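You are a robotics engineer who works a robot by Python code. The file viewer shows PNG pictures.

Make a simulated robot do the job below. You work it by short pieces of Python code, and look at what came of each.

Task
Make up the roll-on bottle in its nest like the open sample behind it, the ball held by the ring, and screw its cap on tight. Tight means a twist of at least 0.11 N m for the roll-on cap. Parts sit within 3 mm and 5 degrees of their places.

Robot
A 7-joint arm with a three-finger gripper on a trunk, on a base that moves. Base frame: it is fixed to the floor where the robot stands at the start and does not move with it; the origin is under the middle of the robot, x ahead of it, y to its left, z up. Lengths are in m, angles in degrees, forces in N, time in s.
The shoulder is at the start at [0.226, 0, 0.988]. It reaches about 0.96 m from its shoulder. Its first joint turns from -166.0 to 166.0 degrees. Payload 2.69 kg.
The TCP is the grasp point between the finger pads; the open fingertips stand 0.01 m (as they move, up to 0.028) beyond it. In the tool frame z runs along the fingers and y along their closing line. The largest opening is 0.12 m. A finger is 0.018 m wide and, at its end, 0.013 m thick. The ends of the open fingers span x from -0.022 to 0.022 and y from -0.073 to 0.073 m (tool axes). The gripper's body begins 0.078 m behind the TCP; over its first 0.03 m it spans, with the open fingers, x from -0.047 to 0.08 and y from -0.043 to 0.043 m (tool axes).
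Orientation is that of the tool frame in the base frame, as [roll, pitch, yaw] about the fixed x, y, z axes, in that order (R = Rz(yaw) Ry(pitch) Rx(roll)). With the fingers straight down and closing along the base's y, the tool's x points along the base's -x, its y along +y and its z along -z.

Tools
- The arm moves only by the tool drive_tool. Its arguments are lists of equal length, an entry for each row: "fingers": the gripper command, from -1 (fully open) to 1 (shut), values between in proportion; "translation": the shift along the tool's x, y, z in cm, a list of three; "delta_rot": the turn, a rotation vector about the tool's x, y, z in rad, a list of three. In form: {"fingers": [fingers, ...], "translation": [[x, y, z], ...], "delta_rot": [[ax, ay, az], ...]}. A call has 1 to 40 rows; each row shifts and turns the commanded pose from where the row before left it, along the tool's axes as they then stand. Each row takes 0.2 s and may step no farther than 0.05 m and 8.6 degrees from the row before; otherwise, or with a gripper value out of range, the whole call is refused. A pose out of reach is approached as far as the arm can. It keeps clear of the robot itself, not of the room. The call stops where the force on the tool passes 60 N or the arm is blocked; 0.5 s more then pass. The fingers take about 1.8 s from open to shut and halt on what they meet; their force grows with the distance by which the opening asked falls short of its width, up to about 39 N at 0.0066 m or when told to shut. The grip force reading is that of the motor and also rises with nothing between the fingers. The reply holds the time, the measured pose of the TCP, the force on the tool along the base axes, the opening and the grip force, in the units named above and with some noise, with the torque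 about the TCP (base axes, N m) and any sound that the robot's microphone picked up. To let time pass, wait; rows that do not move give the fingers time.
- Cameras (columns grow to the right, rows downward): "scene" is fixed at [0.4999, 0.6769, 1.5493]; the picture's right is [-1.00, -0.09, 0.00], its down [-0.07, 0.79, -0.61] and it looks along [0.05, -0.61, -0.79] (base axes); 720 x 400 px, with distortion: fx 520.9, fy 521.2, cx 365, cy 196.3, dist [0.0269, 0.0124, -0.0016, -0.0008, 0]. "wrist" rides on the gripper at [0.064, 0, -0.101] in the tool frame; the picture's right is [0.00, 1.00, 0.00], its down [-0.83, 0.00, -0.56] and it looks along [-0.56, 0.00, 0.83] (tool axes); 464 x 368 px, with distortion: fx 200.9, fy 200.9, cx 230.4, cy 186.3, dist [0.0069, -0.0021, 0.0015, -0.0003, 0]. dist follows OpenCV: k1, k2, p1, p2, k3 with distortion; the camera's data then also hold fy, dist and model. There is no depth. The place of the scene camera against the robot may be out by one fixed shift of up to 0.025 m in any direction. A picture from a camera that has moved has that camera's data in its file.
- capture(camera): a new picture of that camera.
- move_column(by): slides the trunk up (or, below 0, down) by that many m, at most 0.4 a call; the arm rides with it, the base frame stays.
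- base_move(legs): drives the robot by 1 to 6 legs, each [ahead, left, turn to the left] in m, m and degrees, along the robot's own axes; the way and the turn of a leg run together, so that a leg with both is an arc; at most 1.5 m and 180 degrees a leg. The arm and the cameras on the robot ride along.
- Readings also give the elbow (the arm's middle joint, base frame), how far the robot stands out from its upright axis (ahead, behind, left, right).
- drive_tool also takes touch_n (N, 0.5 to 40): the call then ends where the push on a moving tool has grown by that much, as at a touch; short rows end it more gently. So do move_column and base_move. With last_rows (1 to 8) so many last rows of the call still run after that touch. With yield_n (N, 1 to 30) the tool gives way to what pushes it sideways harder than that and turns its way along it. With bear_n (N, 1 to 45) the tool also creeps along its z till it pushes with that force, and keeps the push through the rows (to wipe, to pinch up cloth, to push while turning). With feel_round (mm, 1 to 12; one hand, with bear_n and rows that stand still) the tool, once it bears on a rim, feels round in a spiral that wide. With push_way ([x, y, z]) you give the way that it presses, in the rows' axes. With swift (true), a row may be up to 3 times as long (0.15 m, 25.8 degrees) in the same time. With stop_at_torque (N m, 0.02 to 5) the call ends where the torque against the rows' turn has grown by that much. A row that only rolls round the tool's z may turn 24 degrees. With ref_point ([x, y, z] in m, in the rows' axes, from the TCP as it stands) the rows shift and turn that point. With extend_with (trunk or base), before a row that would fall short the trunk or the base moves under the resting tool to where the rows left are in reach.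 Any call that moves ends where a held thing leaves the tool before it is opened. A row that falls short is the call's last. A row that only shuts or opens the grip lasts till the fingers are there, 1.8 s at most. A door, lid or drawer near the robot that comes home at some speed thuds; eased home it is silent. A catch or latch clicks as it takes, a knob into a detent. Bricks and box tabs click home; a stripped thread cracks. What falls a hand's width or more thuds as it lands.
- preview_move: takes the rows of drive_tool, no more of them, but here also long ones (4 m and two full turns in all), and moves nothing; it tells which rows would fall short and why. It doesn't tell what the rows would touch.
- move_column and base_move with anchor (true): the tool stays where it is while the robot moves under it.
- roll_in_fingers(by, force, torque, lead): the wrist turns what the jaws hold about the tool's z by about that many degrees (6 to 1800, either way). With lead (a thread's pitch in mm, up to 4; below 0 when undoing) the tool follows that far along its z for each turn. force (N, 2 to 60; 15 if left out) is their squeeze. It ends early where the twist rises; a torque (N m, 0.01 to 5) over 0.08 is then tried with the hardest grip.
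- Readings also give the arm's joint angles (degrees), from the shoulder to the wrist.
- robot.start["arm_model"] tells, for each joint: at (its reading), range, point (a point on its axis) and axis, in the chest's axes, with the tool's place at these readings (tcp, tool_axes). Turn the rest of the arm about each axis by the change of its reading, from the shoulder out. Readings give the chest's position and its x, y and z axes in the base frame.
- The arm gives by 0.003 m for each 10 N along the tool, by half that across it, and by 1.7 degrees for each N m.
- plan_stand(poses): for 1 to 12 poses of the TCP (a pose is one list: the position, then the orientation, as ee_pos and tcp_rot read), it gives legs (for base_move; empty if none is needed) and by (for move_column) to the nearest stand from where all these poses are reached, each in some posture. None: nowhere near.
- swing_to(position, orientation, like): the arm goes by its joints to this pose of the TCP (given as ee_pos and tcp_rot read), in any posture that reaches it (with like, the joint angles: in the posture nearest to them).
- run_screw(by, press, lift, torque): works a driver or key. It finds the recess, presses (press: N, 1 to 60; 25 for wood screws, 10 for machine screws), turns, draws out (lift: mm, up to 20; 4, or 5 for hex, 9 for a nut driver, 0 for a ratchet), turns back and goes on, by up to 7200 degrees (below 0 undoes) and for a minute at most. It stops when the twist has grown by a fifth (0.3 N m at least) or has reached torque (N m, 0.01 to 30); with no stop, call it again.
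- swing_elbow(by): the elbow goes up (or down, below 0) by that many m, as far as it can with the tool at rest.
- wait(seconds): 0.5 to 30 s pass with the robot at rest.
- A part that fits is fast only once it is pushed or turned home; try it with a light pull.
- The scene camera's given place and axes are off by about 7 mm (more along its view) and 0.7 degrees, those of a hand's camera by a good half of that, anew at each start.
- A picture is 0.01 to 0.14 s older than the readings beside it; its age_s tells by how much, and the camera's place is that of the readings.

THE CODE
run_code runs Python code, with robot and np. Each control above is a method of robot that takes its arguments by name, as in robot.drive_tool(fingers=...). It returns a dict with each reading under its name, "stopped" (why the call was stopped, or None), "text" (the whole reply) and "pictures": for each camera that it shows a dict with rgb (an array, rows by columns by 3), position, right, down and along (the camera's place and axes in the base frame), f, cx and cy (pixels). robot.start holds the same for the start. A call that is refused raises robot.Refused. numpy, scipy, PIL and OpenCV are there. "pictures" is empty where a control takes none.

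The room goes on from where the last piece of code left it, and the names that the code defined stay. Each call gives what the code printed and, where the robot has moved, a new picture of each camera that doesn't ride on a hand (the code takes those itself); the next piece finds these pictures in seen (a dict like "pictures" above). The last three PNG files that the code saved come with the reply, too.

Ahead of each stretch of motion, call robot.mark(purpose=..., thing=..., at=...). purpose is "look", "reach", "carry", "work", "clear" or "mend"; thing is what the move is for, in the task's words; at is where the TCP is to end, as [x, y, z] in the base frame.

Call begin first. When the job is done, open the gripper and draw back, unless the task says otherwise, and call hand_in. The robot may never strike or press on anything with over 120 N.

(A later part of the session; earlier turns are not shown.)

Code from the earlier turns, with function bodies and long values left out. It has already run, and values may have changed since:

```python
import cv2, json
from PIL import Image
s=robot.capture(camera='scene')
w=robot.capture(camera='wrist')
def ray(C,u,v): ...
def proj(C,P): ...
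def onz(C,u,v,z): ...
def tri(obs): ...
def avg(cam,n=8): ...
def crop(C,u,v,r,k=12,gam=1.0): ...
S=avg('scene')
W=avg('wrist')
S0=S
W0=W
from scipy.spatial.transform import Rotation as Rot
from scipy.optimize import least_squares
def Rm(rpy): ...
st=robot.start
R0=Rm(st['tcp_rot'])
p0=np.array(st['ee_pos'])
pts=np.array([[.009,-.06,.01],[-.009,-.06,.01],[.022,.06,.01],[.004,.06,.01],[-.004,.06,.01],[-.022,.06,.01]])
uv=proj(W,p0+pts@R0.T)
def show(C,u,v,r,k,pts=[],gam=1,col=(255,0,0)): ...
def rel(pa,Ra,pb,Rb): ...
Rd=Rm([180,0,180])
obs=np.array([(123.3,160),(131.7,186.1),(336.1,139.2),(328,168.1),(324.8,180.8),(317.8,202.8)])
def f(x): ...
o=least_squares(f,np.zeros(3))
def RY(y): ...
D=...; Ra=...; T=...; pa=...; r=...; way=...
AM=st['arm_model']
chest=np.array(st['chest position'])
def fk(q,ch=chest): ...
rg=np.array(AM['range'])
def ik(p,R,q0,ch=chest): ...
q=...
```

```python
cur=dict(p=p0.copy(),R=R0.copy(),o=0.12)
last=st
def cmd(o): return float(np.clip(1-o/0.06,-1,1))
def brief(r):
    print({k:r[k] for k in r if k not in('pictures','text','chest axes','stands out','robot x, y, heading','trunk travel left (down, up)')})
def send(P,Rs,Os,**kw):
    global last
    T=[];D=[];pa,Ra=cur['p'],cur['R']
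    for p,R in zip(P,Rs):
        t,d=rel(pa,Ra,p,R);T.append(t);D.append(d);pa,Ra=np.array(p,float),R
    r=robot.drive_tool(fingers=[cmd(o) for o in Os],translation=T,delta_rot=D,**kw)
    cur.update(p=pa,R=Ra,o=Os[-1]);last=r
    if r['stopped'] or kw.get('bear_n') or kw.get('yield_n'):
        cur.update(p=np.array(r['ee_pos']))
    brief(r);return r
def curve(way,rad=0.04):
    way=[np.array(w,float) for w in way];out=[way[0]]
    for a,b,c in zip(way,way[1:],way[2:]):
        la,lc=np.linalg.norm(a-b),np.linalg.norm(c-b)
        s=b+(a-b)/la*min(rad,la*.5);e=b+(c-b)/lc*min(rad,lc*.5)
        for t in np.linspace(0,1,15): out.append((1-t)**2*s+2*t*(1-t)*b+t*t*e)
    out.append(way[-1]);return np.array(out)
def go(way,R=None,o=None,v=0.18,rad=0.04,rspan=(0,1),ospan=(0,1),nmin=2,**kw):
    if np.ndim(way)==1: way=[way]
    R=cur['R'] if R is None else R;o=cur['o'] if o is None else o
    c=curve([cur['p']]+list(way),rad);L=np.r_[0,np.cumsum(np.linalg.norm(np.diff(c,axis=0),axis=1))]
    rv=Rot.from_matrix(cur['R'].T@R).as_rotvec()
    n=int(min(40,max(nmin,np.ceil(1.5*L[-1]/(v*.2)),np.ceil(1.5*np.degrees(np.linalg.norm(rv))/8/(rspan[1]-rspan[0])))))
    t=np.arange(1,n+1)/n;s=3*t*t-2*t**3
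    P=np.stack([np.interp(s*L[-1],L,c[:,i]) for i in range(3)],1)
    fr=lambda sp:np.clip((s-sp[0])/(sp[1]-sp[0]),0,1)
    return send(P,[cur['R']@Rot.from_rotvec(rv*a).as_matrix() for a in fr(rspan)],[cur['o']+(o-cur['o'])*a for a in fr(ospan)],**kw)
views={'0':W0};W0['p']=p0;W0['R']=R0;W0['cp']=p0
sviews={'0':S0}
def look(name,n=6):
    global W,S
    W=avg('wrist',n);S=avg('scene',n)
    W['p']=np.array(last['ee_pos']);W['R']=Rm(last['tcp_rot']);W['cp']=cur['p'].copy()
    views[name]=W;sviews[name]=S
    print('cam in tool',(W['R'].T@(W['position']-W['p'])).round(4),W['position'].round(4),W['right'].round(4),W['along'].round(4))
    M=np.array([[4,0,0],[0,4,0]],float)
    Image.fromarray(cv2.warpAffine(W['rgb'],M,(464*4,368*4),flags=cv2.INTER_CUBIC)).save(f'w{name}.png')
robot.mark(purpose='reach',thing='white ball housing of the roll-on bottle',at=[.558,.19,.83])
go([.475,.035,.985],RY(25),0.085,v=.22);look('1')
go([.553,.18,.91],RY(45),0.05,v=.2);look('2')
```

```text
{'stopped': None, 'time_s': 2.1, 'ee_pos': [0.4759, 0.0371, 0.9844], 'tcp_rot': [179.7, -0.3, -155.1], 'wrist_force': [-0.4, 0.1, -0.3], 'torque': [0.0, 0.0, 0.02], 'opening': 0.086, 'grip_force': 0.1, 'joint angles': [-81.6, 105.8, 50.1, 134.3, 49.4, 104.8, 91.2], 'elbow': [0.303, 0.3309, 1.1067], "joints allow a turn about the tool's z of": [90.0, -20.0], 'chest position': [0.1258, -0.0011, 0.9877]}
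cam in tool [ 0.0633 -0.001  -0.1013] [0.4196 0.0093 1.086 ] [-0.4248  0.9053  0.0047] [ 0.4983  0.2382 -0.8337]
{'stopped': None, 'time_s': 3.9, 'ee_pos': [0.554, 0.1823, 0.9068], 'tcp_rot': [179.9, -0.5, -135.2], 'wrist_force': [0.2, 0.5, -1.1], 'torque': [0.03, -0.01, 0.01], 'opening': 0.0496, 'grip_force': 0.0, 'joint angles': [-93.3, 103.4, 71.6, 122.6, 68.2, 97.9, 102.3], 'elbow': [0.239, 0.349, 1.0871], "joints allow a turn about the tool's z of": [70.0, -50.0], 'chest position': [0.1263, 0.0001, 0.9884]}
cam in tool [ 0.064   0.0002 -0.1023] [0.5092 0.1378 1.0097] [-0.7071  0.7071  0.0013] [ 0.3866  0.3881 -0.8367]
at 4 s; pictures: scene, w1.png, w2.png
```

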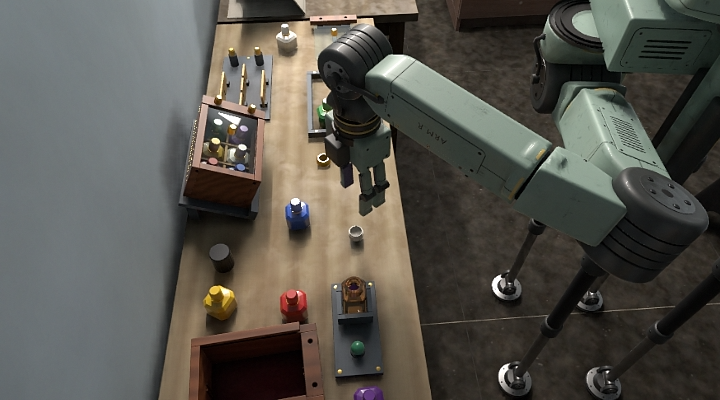

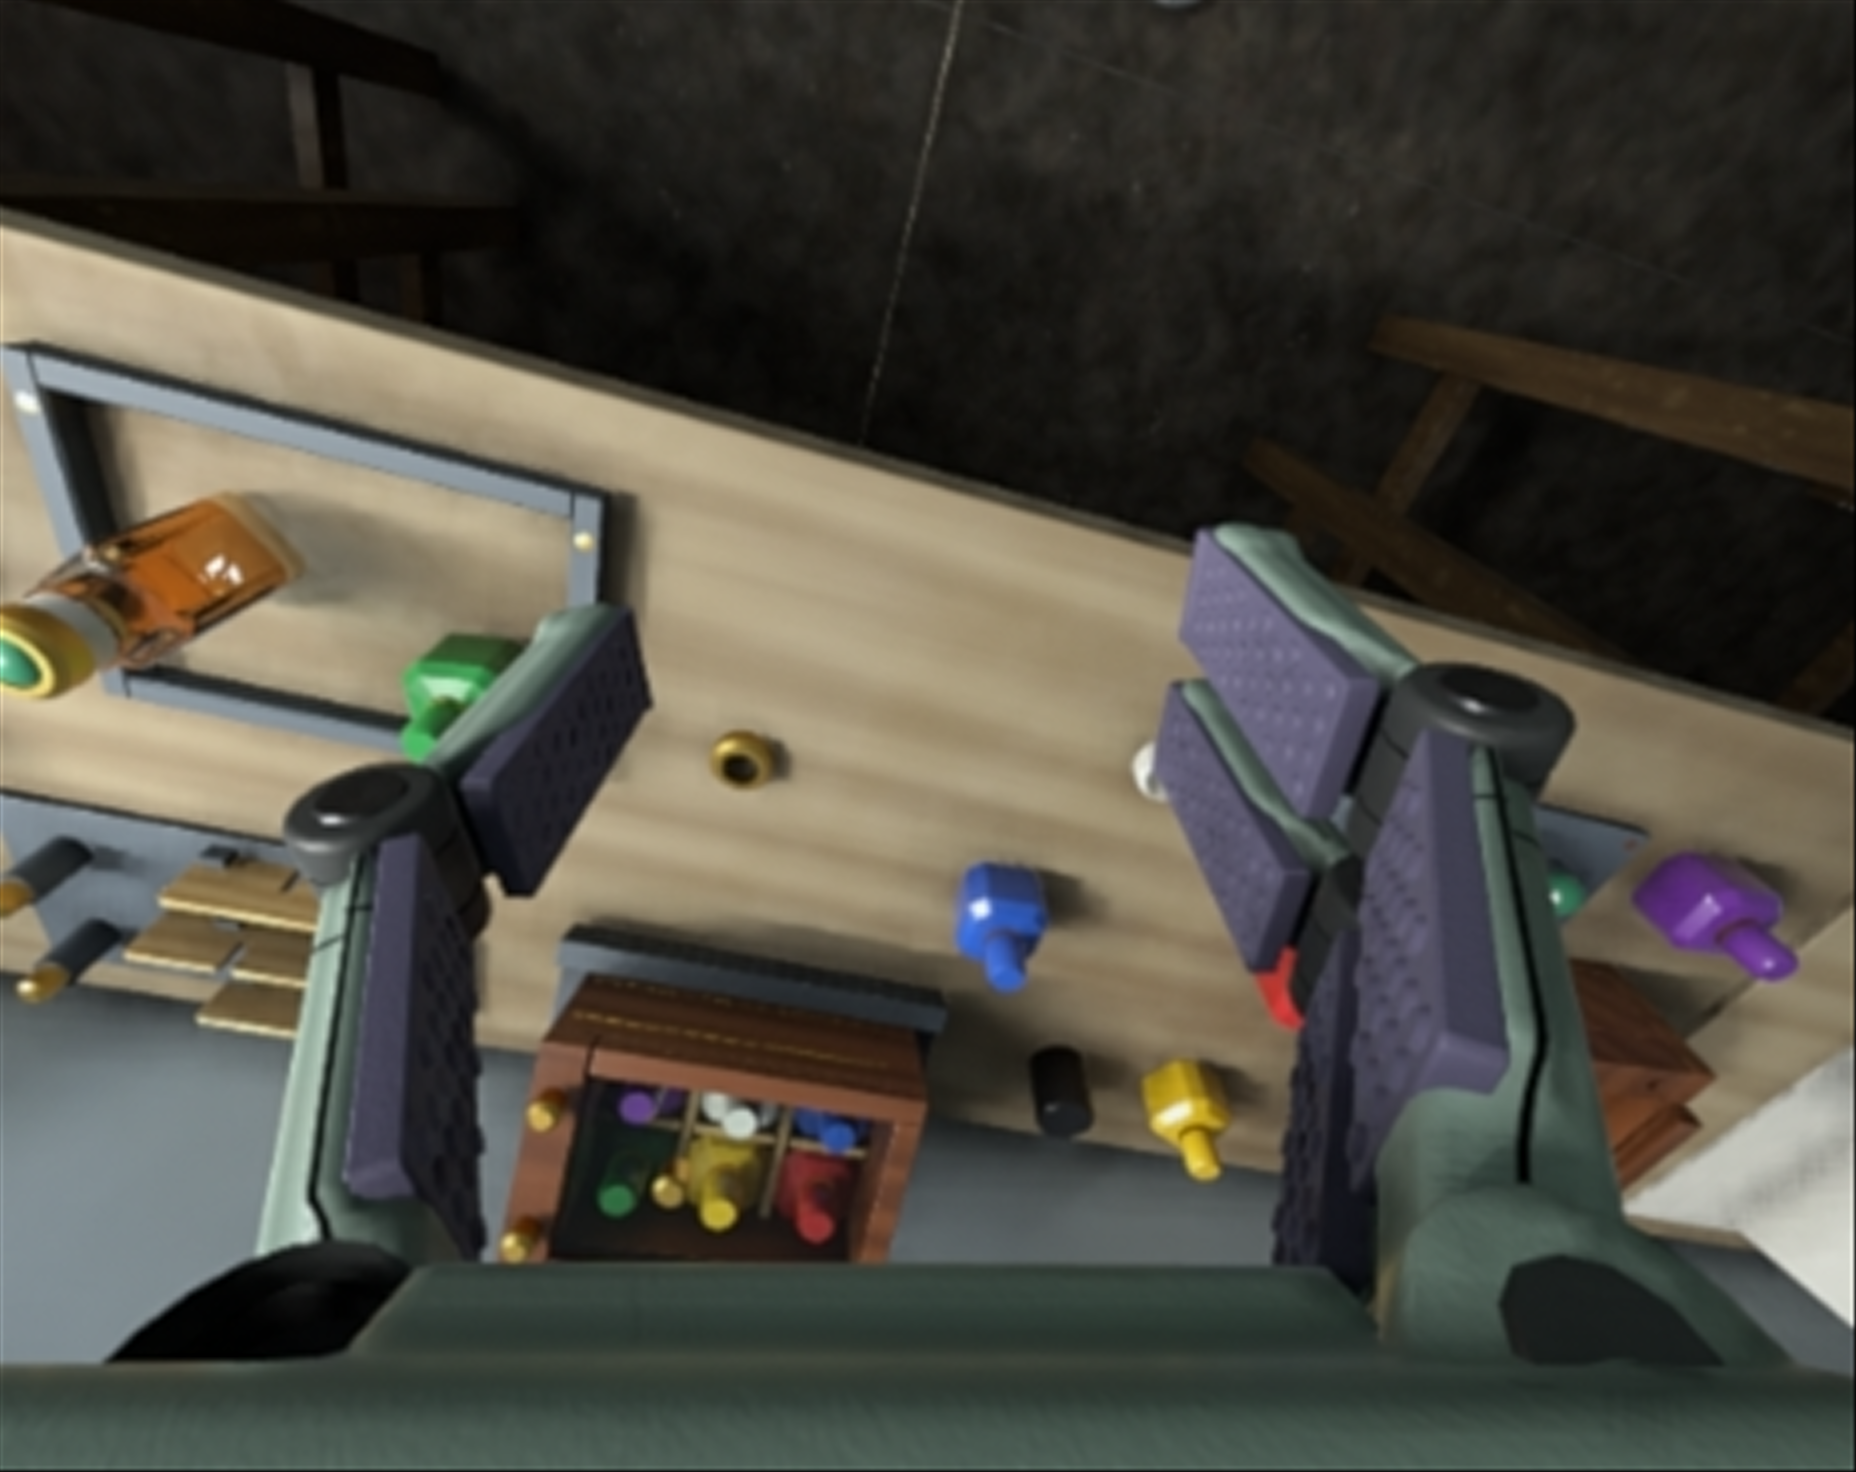

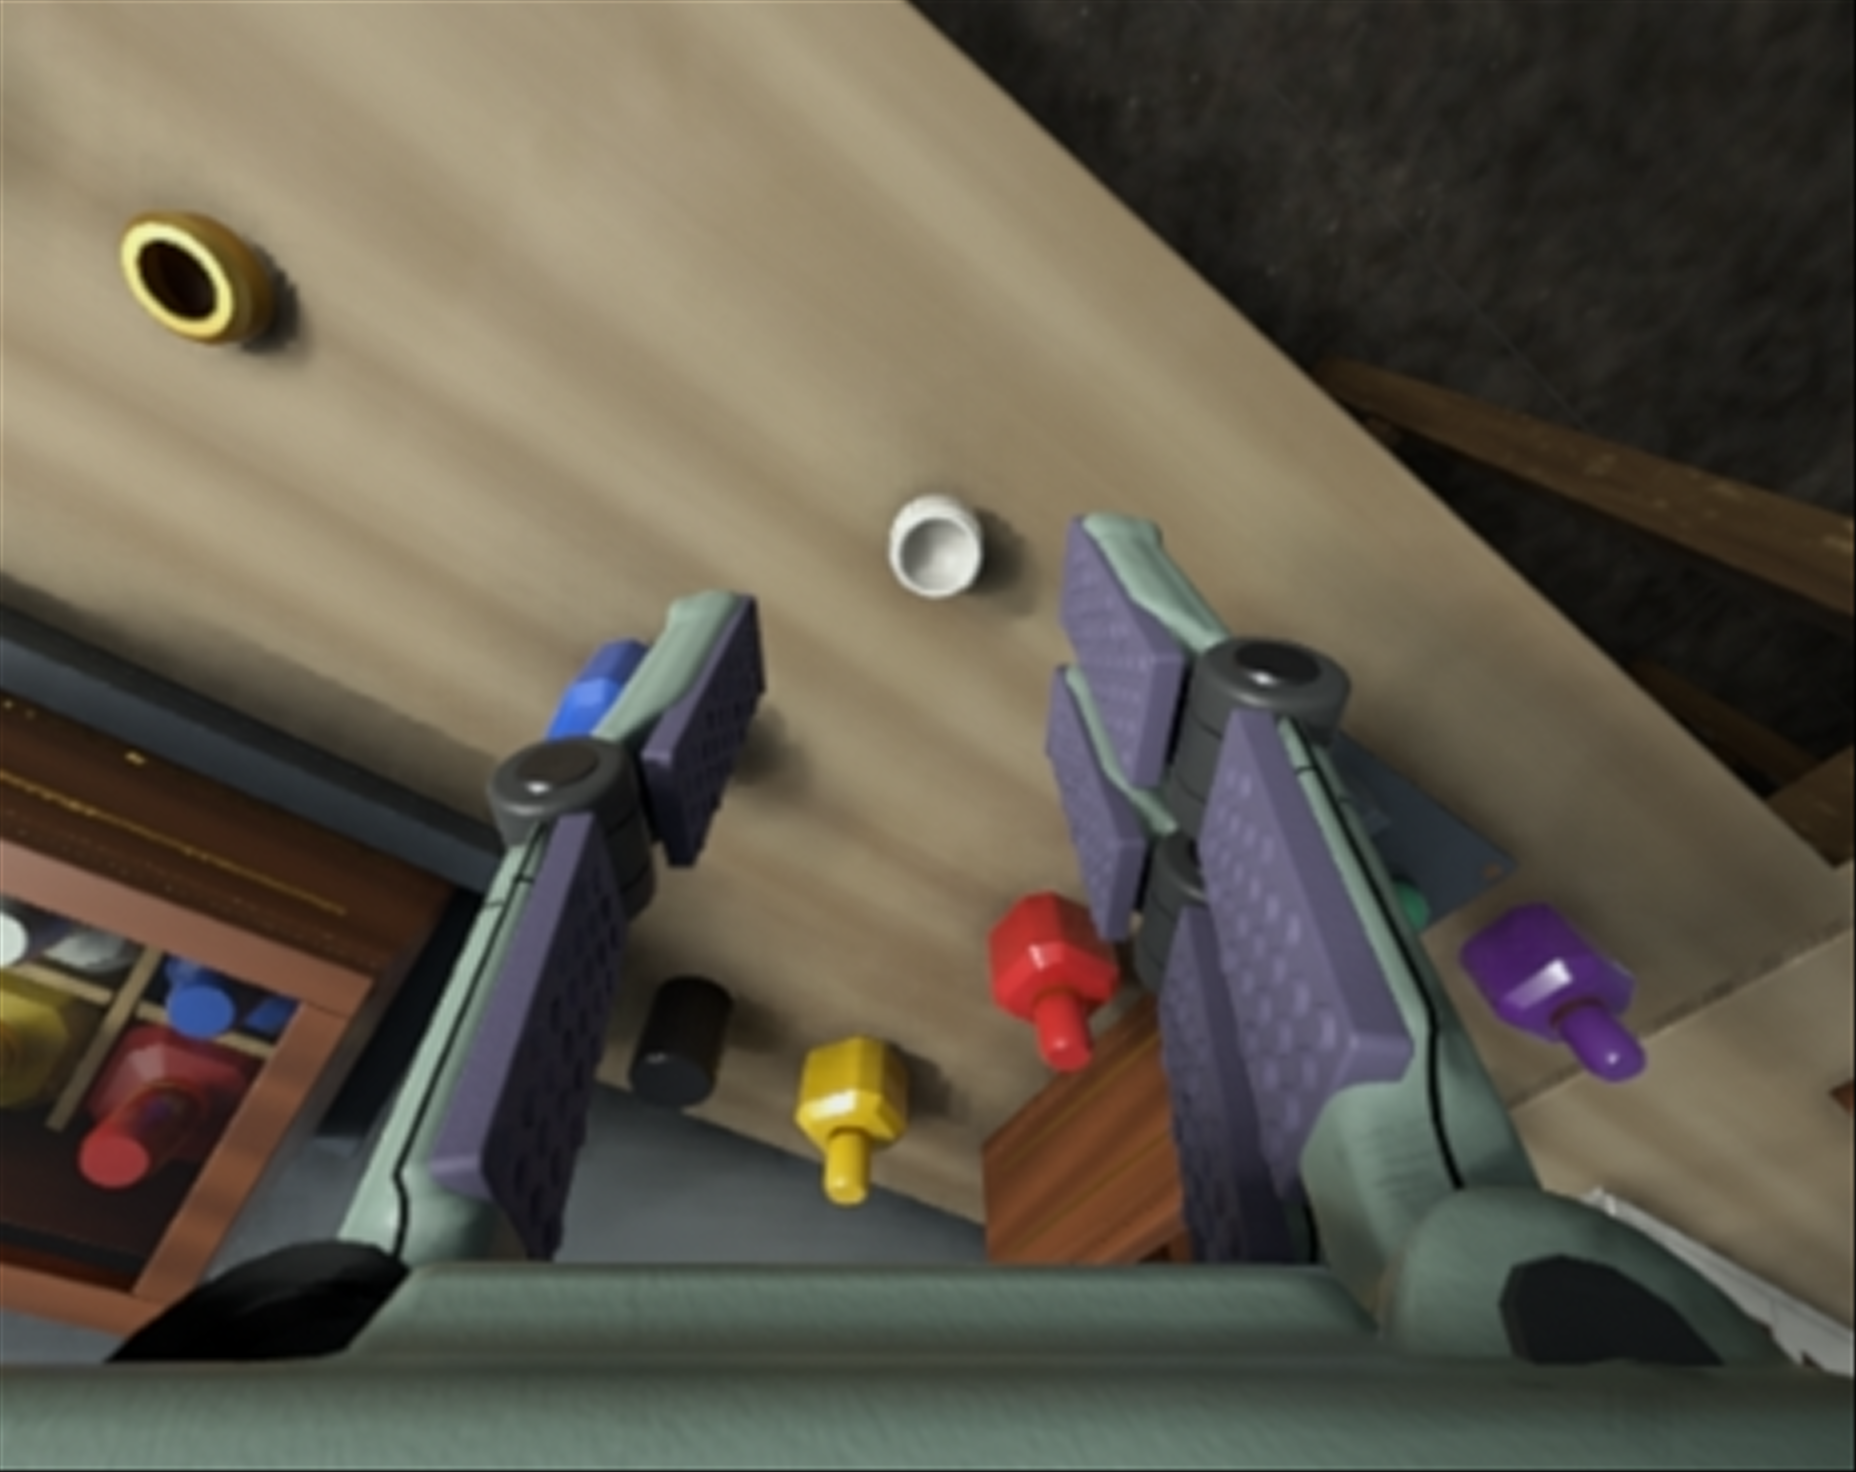

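```python
r3=lambda x,y:((x+.5)/3-.5,(y+.5)/3-.5)
r4=lambda x,y:(x/4,y/4)
OB={
'fs_ll':{'0':(195.5,210.3),'1':r4(26,400)},
'fs_lh':{'0':(280.3,199.7),'1':r4(583,540),'S':(365.8,127.4)},
'fs_hl':{'0':(206.8,241.7),'S':(314,71.6)},
'ring':{'0':(310.3,224.2),'1':r4(739,765),'2':r4(177,279),'S':(322.8,157.3)},
'cup':{'2':r4(936,554),'S':(355.5,230.5)},
'green':{'0':(266.7,241.5),'S':(326.3,99.9)},
'blue':{'1':r4(1008,977),'S':r3(886,606)},
'cap':{'1':r4(1063,1116),'2':r4(670,1080),'S':(218.8,251.7)},
'yellow':{'1':r4(1206,1167),'2':r4(845,1188),'S':r3(646,870)},
'red':{'2':r4(1066,1050),'S':r3(875,883)},
'purple':{'1':r4(1776,965),'2':r4(1620,1060),'S':r3(1105,1183)},
'ps_lh':{'1':r4(1631,844),'2':r4(1492,871),'S':(377.7,368)},
'ball':{'1':r4(1558,893),'S':(357.2,347.4)},
'cpur':{'0':r3(945,875),'1':r4(637,1108),'S':r3(731,385)},
'cwhite':{'0':r3(1006,870),'1':r4(739,1122),'S':r3(726,442)},
'cblue':{'1':r4(839,1136),'2':r4(200,1010),'S':r3(721,501)},
'cgreen':{'0':r3(952,928),'1':r4(616,1200),'S':r3(654,366)},
'cyel':{'0':r3(1011,925),'1':r4(717,1214),'S':r3(646,424)},
'cred':{'1':r4(815,1227),'2':r4(113,1160),'S':r3(638,483)},
'ccorner':{'1':r4(925,1102),'2':r4(375,980),'S':r3(782,545)},
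'boxc':{'2':r4(983,1150),'S':r3(575,1018)},
}
del OB['boxc']
Rtc=np.array([[0,1,0],[-.8312,0,-.556],[-.556,0,.8312]]).T  # columns: right, down, along in tool
def camR(C): 
    U,_,Vt=np.linalg.svd(np.stack([C['right'],C['down'],C['along']],1));return U@Vt
def toolpose(C):
    R=camR(C)@Rtc.T;return C['position']-R@np.array([.064,0,-.101]),R
def corr(C,x,wrist=True,e=None):
    D=dict(C);Rc=camR(C)
    Rt=Rc@Rtc.T if wrist else np.eye(3)
    D['position']=C['position']+Rt@x[:3]
    Rn=Rc@Rot.from_rotvec(x[3:6]).as_matrix()
    if e is not None:
        D['position']=D['position']+e[:3];Rn=Rot.from_rotvec(e[3:]).as_matrix()@Rn
    D['right'],D['down'],D['along']=Rn.T;return D
for k,C in views.items():
    p,R=toolpose(C);print(k,p.round(4),Rot.from_matrix(R).as_euler('xyz',degrees=True).round(2),C['p'],C['cp'])
print(fk(last['joint angles'])[0])
def BA(verbose=True,prior=None):
    global xs,xw,PT
    names=list(OB);vs=sorted({v for n in names for v in OB[n] if v!='S'})
    P0=np.array([tri([((S0 if v=='S' else views[v]),*uv) for v,uv in OB[n].items()])[0] for n in names])
    nv=len(vs)
    def f(x):
        cs={v:corr(views[v],x[6:12],True,x[12+6*i:18+6*i]) for i,v in enumerate(vs)};cs['S']=corr(S0,x[:6],False)
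        P=x[12+6*nv:].reshape(-1,3);r=[]
        for n,p in zip(names,P):
            for v,uv in OB[n].items(): r+=list((proj(cs[v],p)[0]-uv)/.35)
        e=x[12:12+6*nv].reshape(-1,6)
        pr=(x[6:9]/.003) if prior is None else (x[6:9]-prior[0])/prior[1]
        return np.r_[r,x[:3]/.015,x[3:6]/.01,pr,x[9:12]/.006,(e[:,:3]/.0004).ravel(),(e[:,3:]/.001).ravel()]
    o=least_squares(f,np.r_[np.zeros(12+6*nv),P0.ravel()],loss='soft_l1',x_scale=.001)
    sd=np.sqrt(np.diag(np.linalg.inv(o.jac.T@o.jac)))
    xs,xw=o.x[:6],o.x[6:12];PT=dict(zip(names,o.x[12+6*nv:].reshape(-1,3)))
    print('scene',xs.round(4),'\nwrist',xw.round(4),'sd',sd[6:12].round(4),'cost',o.cost)
    i=0
    for n in names:
        m=2*len(OB[n])
        if verbose: print(n,PT[n].round(4),(o.fun[i:i+m]*.35).round(1))
        i+=m
BA()
Image.fromarray(np.hstack([crop(W,234,137,20,22),crop(W,48,70,25,17.6)])).save('a.png')
Image.fromarray(np.hstack([crop(W,228,160,50,9,.7),crop(sviews['1'],345,70,50,9)])).save('b.png')
```

```text
0 [ 0.3699 -0.1615  1.0308] [-179.92   -0.   -179.75] [ 0.3691 -0.1627  1.0303] [ 0.3691 -0.1627  1.0303]
1 [0.4769 0.0367 0.9847] [ 179.73   -0.26 -154.86] [0.4759 0.0371 0.9844] [0.475 0.035 0.985]
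2 [0.5537 0.1824 0.9081] [ 179.93   -0.56 -135.  ] [0.554  0.1823 0.9068] [0.553 0.18  0.91 ]
[0.55249728 0.18157376 0.90728804]
scene [-0.0007  0.0097  0.0019 -0.0041 -0.0031  0.0001] 
wrist [-0.0025  0.0009  0.0001  0.0024 -0.0046  0.0032] sd [0.0029 0.0028 0.003  0.0036 0.0039 0.0045] cost 14.971398863110242
fs_ll [ 0.5948 -0.2384  0.795 ] [ 0.1 -0.3 -0.1  0.1]
fs_lh [ 0.5641 -0.0585  0.7972] [-0.2 -0.2  0.1  0.3  0.1 -0.2]
fs_hl [ 0.6936 -0.22    0.7972] [ 0.1 -0.1 -0.1 -0.1]
ring [0.6413 0.0238 0.791 ] [ 0.2  0.2 -0.4  0.   0.1 -0.1 -0.1  0.1]
cup [0.5604 0.1949 0.8025] [ 0. -0. -0. -0.]
green [ 0.6452 -0.085   0.8395] [-0.1  0.3  0.2  0.2]
blue [0.6659 0.169  0.8389] [ 0.1 -0.1 -0.1 -0.1]
cap [0.7767 0.2662 0.8192] [ 0.1  0.5 -0.2 -0.2  0.1  0.2]
yellow [0.758  0.3431 0.839 ] [-0.3  0.1  0.2  0.  -0.  -0. ]
red [0.6428 0.3399 0.8378] [ 0.2 -0.1 -0.2 -0.1]
purple [0.5142 0.4761 0.8387] [-0.1 -0.1 -0.2  0.4  0.8  0. ]
ps_lh [0.5055 0.4241 0.791 ] [ 0.  -0.1  0.  -0.  -0.1 -0. ]
ball [0.5377 0.4008 0.8039] [ 0.1 -0.2 -0.2 -0. ]
cpur [0.779  0.0369 0.8722] [ 0.1  0.2 -0.1 -0.2  0.   0.1]
cwhite [0.7715 0.0824 0.8718] [-0.1  0.1  0.   0.   0.   0. ]
cblue [0.7637 0.1278 0.8717] [-0.3  0.1  0.   0.   0.2  0.3]
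cgreen [0.8197 0.0441 0.8921] [-0.2  0.1  0.3 -0.   0.  -0.1]
cyel [0.8128 0.0895 0.8919] [ 0.  -0.2  0.2 -0.  -0.1 -0.5]
cred [0.8053 0.1347 0.8916] [ 0.  -0.2 -0.   0.1 -0.   0. ]
ccorner [0.7235 0.155  0.8702] [ 0.5 -0.1 -0.2 -0.  -0.1  0.1]
at 4 s; pictures: a.png, b.png
```

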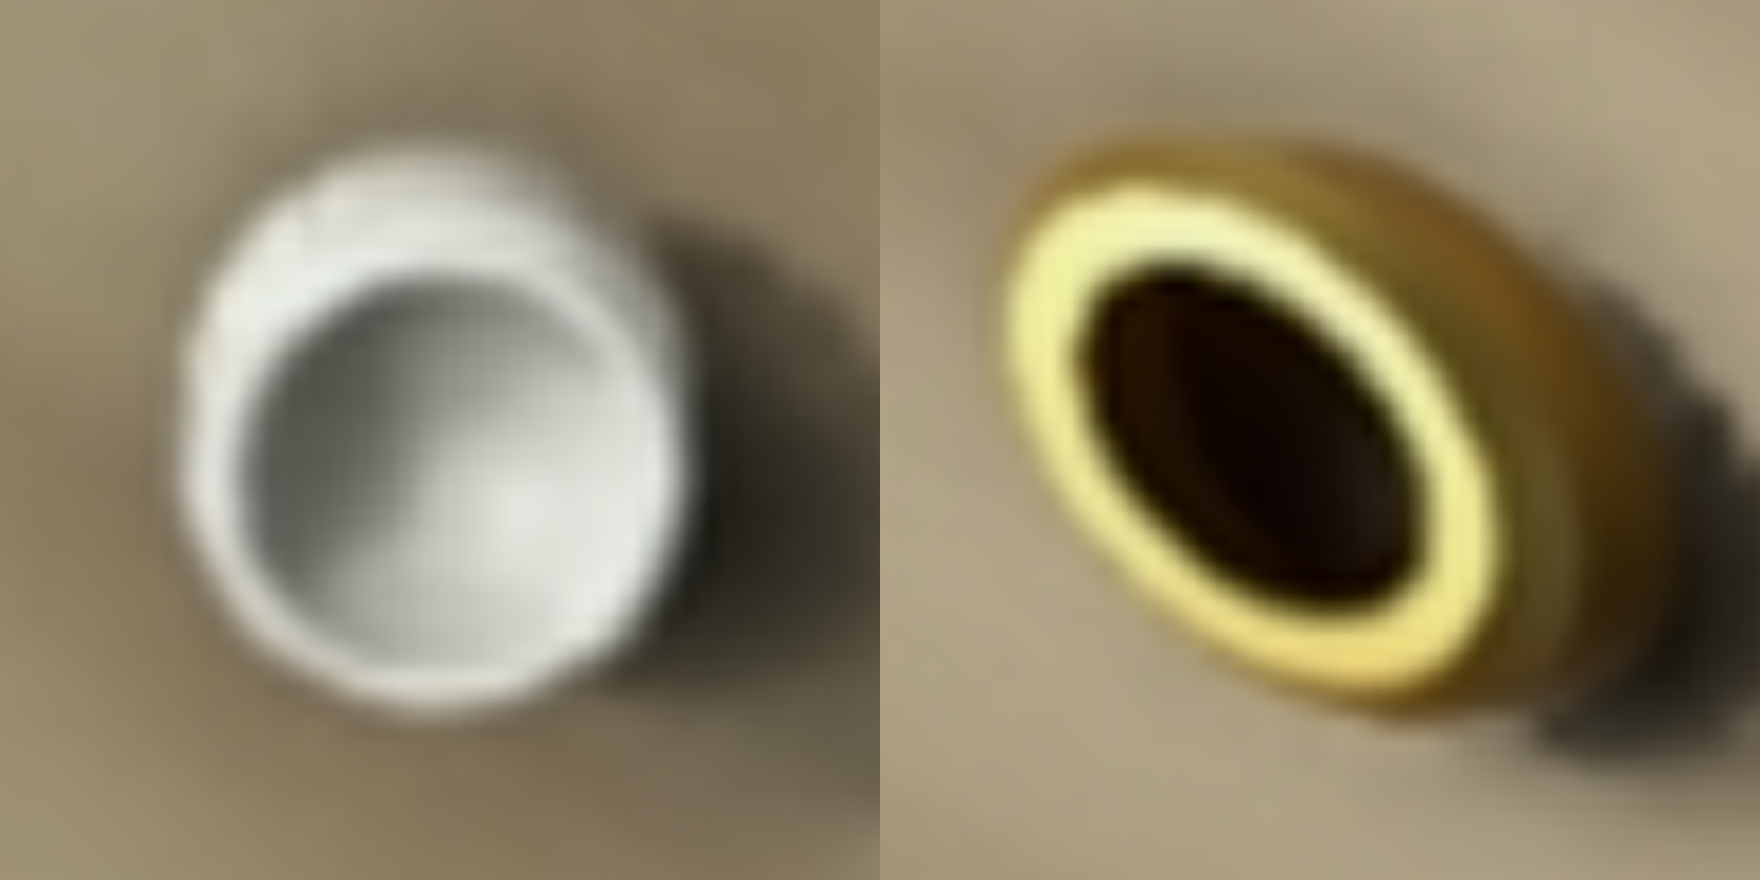

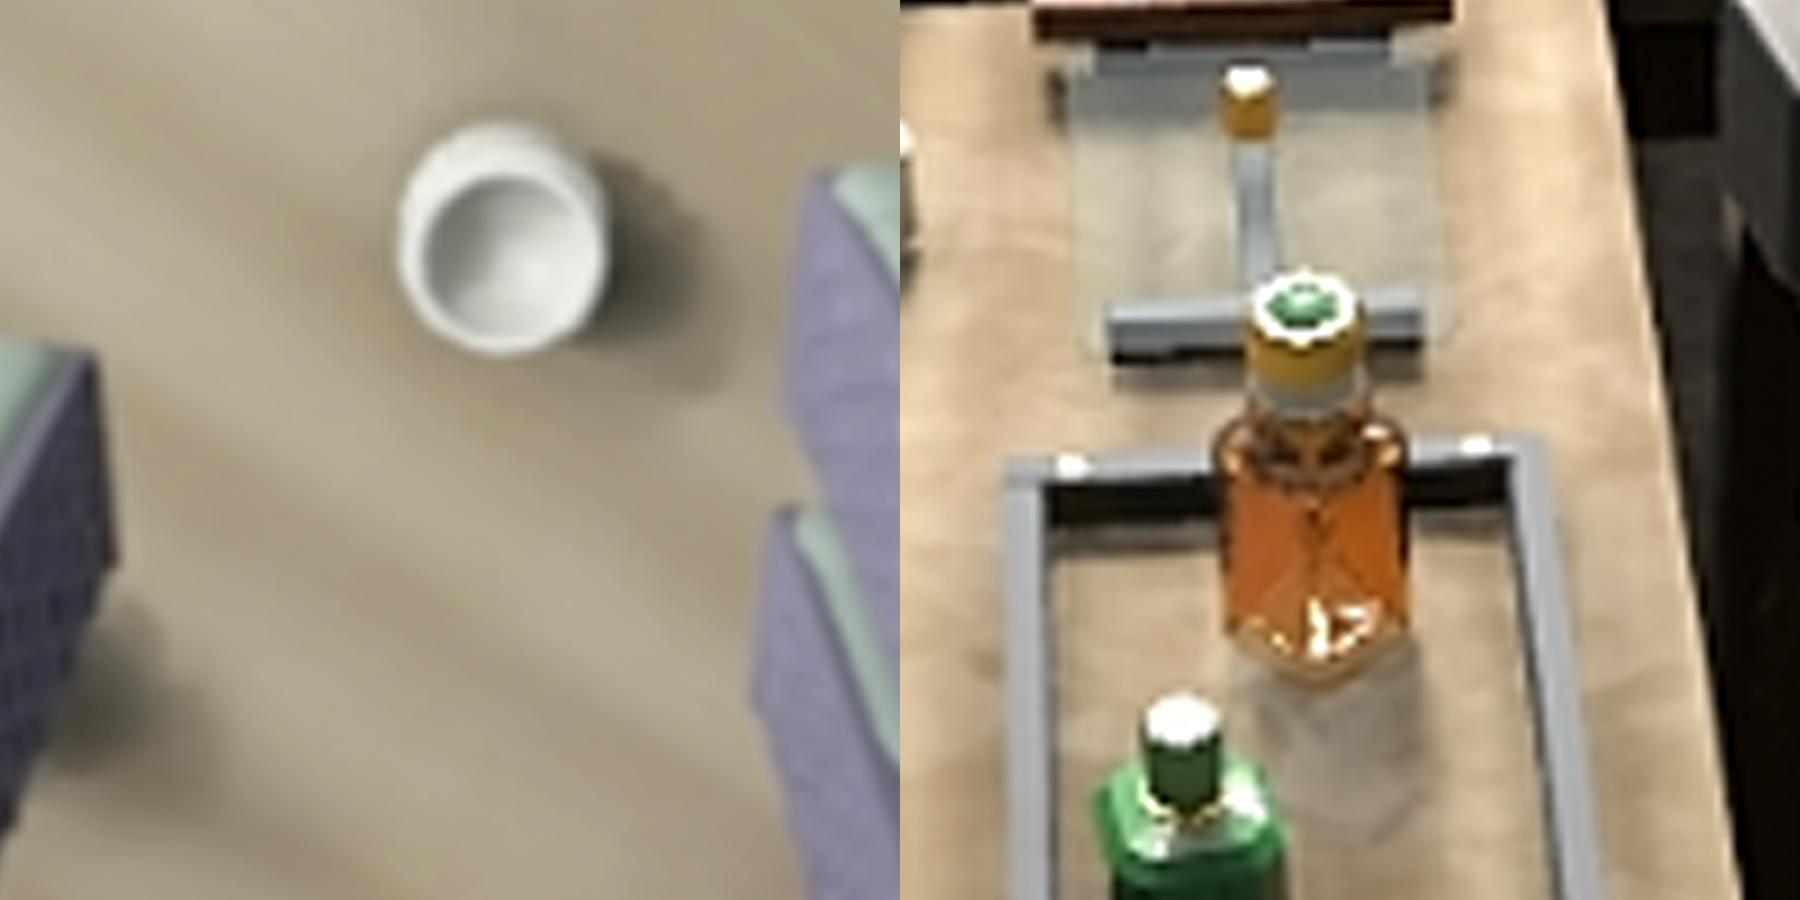

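```python
FO=[(0.12,obs),(0.0855,np.array([(631,610),(653,703),(1199,529),(1179,636),(1172,683),(1154,768)])/4),(0.0498,np.array([(754,596),(765,686),(1072,519),(1059,622),(1057,667),(1046,750)])/4)]
CT=dict(W);CT['position']=np.array([.064,0,-.101]);CT['right'],CT['down'],CT['along']=Rtc.T
def tips(o,z,d=0,w=.009): 
    y=o/2+d;return np.array([[w,-y,z],[-w,-y,z],[.013+w,y,z],[.013-w,y,z],[-.013+w,y,z],[-.013-w,y,z]])
def f(x):
    C=corr(CT,x[:6]);r=[]
    for (o,ob),z in zip(FO,[.01,x[6],x[7]]): r+=list((proj(C,tips(o,z,x[8],x[9]))-ob).ravel()/.4)
    return np.r_[r,x[:3]/.004,x[3:6]/.006]
o=least_squares(f,np.r_[np.zeros(6),.02,.025,0,.009],x_scale=.001);print(o.x.round(4),np.sqrt(np.diag(np.linalg.inv(o.jac.T@o.jac))).round(4),(o.fun*.4).round(1))
xf=o.x
BA(True,(xf[:3],np.array([.001,.001,.0015])))
def circ(C,uvs,z):
    P=np.array([onz(C,*u,z)[:2] for u in uvs])
    A=np.c_[2*P,np.ones(len(P))];s=np.linalg.lstsq(A,(P**2).sum(1),rcond=None)[0]
    r=np.sqrt(s[2]+s[0]**2+s[1]**2);return s[:2].round(4),round(2*r,4),(np.linalg.norm(P-s[:2],axis=1)-r).std().round(5)
C=corr(W,xw);SC=corr(S0,xs,False)
cu=lambda x,y:(214+x/22,117+y/22)
print('cup in',circ(C,[cu(238,480),cu(440,272),cu(440,675),cu(290,335),cu(600,330),cu(290,610)],PT['cup'][2]),'out',circ(C,[cu(178,480),cu(688,480),cu(435,713),cu(260,645),cu(620,640)],PT['cup'][2]))
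ru=lambda x,y:(23+(x-880)/17.6,45+y/17.6)
print('ring in',circ(C,[ru(1075,350),ru(1170,255),ru(1432,520),ru(1335,615)],PT['ring'][2]),'out',circ(C,[ru(1003,320),ru(1140,185),ru(1500,545),ru(1360,695)],PT['ring'][2]))
print('sample ball top',tri([(SC,295+405/9,20+300/9),(corr(W0,xw),197+285/12,209+515/12),(corr(views['1'],xw),0,165)]))
for z in(.84,.85,.86,.87): print('neck',onz(SC,353.5,283.8,z))
for n,uv in [('a',(335,286.3)),('b',(369.8,284)),('c',(339.3,370.8)),('d',(377.7,368))]: print(n,onz(SC,*uv,PT['ps_lh'][2]))
```

```text
[-0.0025  0.003   0.0047  0.0026 -0.0059 -0.0037  0.0214  0.0274  0.0007
  0.0088] [0.0005 0.0007 0.0006 0.0051 0.0047 0.0014 0.0003 0.0004 0.0002 0.0001] [-0.2  0.4 -0.4 -0.7  0.8  0.5  0.3 -0.2 -0.2 -0.8  0.  -0.5  0.7 -0.
  0.3  0.5 -0.2  0.5 -0.4  0.4 -0.9  0.1 -0.5  0.3 -0.2 -0.2 -0.1  0.5
  0.  -0.3  0.6 -0.2 -0.1 -0.2  0.5 -0.  -0.3  0.3  0.5  0.2 -0.4 -0.2]
scene [-0.0021  0.0099 -0.0042 -0.0037 -0.003  -0.0017] 
wrist [-0.0027  0.003   0.0046  0.0034 -0.004   0.0017] sd [0.001  0.001  0.0015 0.0034 0.0027 0.0036] cost 14.516646560121675
fs_ll [ 0.5936 -0.2356  0.7916] [ 0.1 -0.3 -0.1  0.1]
fs_lh [ 0.5627 -0.0564  0.7936] [-0.2 -0.2  0.1  0.3  0.1 -0.2]
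fs_hl [ 0.692  -0.2171  0.7935] [ 0.1 -0.1 -0.  -0.1]
ring [0.6396 0.0257 0.7872] [ 0.2  0.2 -0.4  0.   0.1 -0.1 -0.1  0.1]
cup [0.5587 0.1962 0.7986] [ 0. -0. -0. -0.]
green [ 0.6437 -0.0826  0.8356] [-0.1  0.3  0.2  0.2]
blue [0.664  0.1706 0.8348] [ 0.1 -0.1 -0.1 -0.1]
cap [0.7742 0.2677 0.815 ] [ 0.1  0.5 -0.2 -0.2  0.1  0.2]
yellow [0.7555 0.3443 0.8347] [-0.3  0.1  0.2  0.   0.  -0. ]
red [0.6406 0.3409 0.8336] [ 0.2 -0.1 -0.2 -0.1]
purple [0.5122 0.4765 0.8344] [-0.1 -0.1 -0.2  0.5  0.8  0. ]
ps_lh [0.5036 0.4246 0.787 ] [ 0.  -0.1  0.1  0.  -0.2 -0. ]
ball [0.5358 0.4014 0.7998] [ 0.1 -0.2 -0.2 -0. ]
cpur [0.7769 0.0391 0.868 ] [ 0.1  0.2 -0.1 -0.2 -0.   0.1]
cwhite [0.7694 0.0845 0.8676] [-0.  0.  0.  0.  0.  0.]
cblue [0.7615 0.1297 0.8675] [-0.3  0.1  0.   0.   0.2  0.3]
cgreen [0.8175 0.0463 0.8878] [-0.2  0.1  0.3 -0.   0.  -0.1]
cyel [0.8106 0.0916 0.8876] [ 0.  -0.2  0.2 -0.  -0.1 -0.5]
cred [0.8031 0.1367 0.8873] [ 0.  -0.2 -0.   0.1 -0.   0. ]
ccorner [0.7214 0.1567 0.866 ] [ 0.5 -0.1 -0.2 -0.  -0.1  0.1]
cup in (array([0.5585, 0.1966]), np.float64(0.0203), np.float64(8e-05)) out (array([0.5588, 0.1961]), np.float64(0.0247), np.float64(0.00011))
ring in (array([0.6399, 0.0259]), np.float64(0.0168), np.float64(7e-05)) out (array([0.6403, 0.0261]), np.float64(0.0236), np.float64(1e-05))
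sample ball top (array([ 0.62585872, -0.17807207,  0.87623928]), [0.0003, 0.0004, 0.0004])
neck [0.54867023 0.3193388  0.84      ]
neck [0.54794866 0.32455001 0.85      ]
neck [0.54722708 0.32976122 0.86      ]
neck [0.54650551 0.33497243 0.87      ]
a [0.58181252 0.2987754  0.7869693 ]
b [0.52614422 0.28975834 0.7869693 ]
c [0.5586987  0.43354651 0.7869693 ]
d [0.50334816 0.42461994 0.7869693 ]
at 4 s; pictures: none, as the robot has not moved
```

```python
def meas():
    p,R=toolpose(W);return (p+np.array(last['ee_pos']))/2,Rot.from_matrix([R,Rm(last['tcp_rot'])]).mean().as_matrix()
def sync(): cur['p'],cur['R']=meas()
def pr():
    p,R=meas();print('meas',p.round(4),'rot err (base, deg)',np.degrees(Rot.from_matrix(R@cur['R'].T).as_rotvec()).round(2),'cam-based',toolpose(W)[0].round(4),'cmd',cur['p'].round(4))
sync()
go([.5587,.1962,.836],RY(45),0.040,v=.12);look('3');pr()
Image.fromarray(crop(W,228,160,50,12)).save('a.png')
```

```text
{'stopped': None, 'time_s': 5.3, 'ee_pos': [0.5585, 0.1938, 0.8373], 'tcp_rot': [-180.0, 0.5, -134.9], 'wrist_force': [0.6, -0.7, -0.9], 'torque': [0.03, -0.02, -0.01], 'opening': 0.0405, 'grip_force': 0.1, 'joint angles': [-94.0, 98.4, 80.3, 125.6, 78.0, 92.8, 102.4], 'elbow': [0.2344, 0.3587, 1.0489], "joints allow a turn about the tool's z of": [70.0, -130.0], 'chest position': [0.1263, 0.0001, 0.9884]}
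cam in tool [ 6.490e-02 -1.000e-04 -1.023e-01] [0.5121 0.1471 0.939 ] [-0.7111  0.7031 -0.0011] [ 0.3973  0.4006 -0.8256]
meas [0.5582 0.1935 0.838 ] rot err (base, deg) [ 0.36 -0.4   0.21] cam-based [0.5579 0.1932 0.8386] cmd [0.5587 0.1962 0.836 ]
at 5 s; pictures: scene, w3.png, a.png
```

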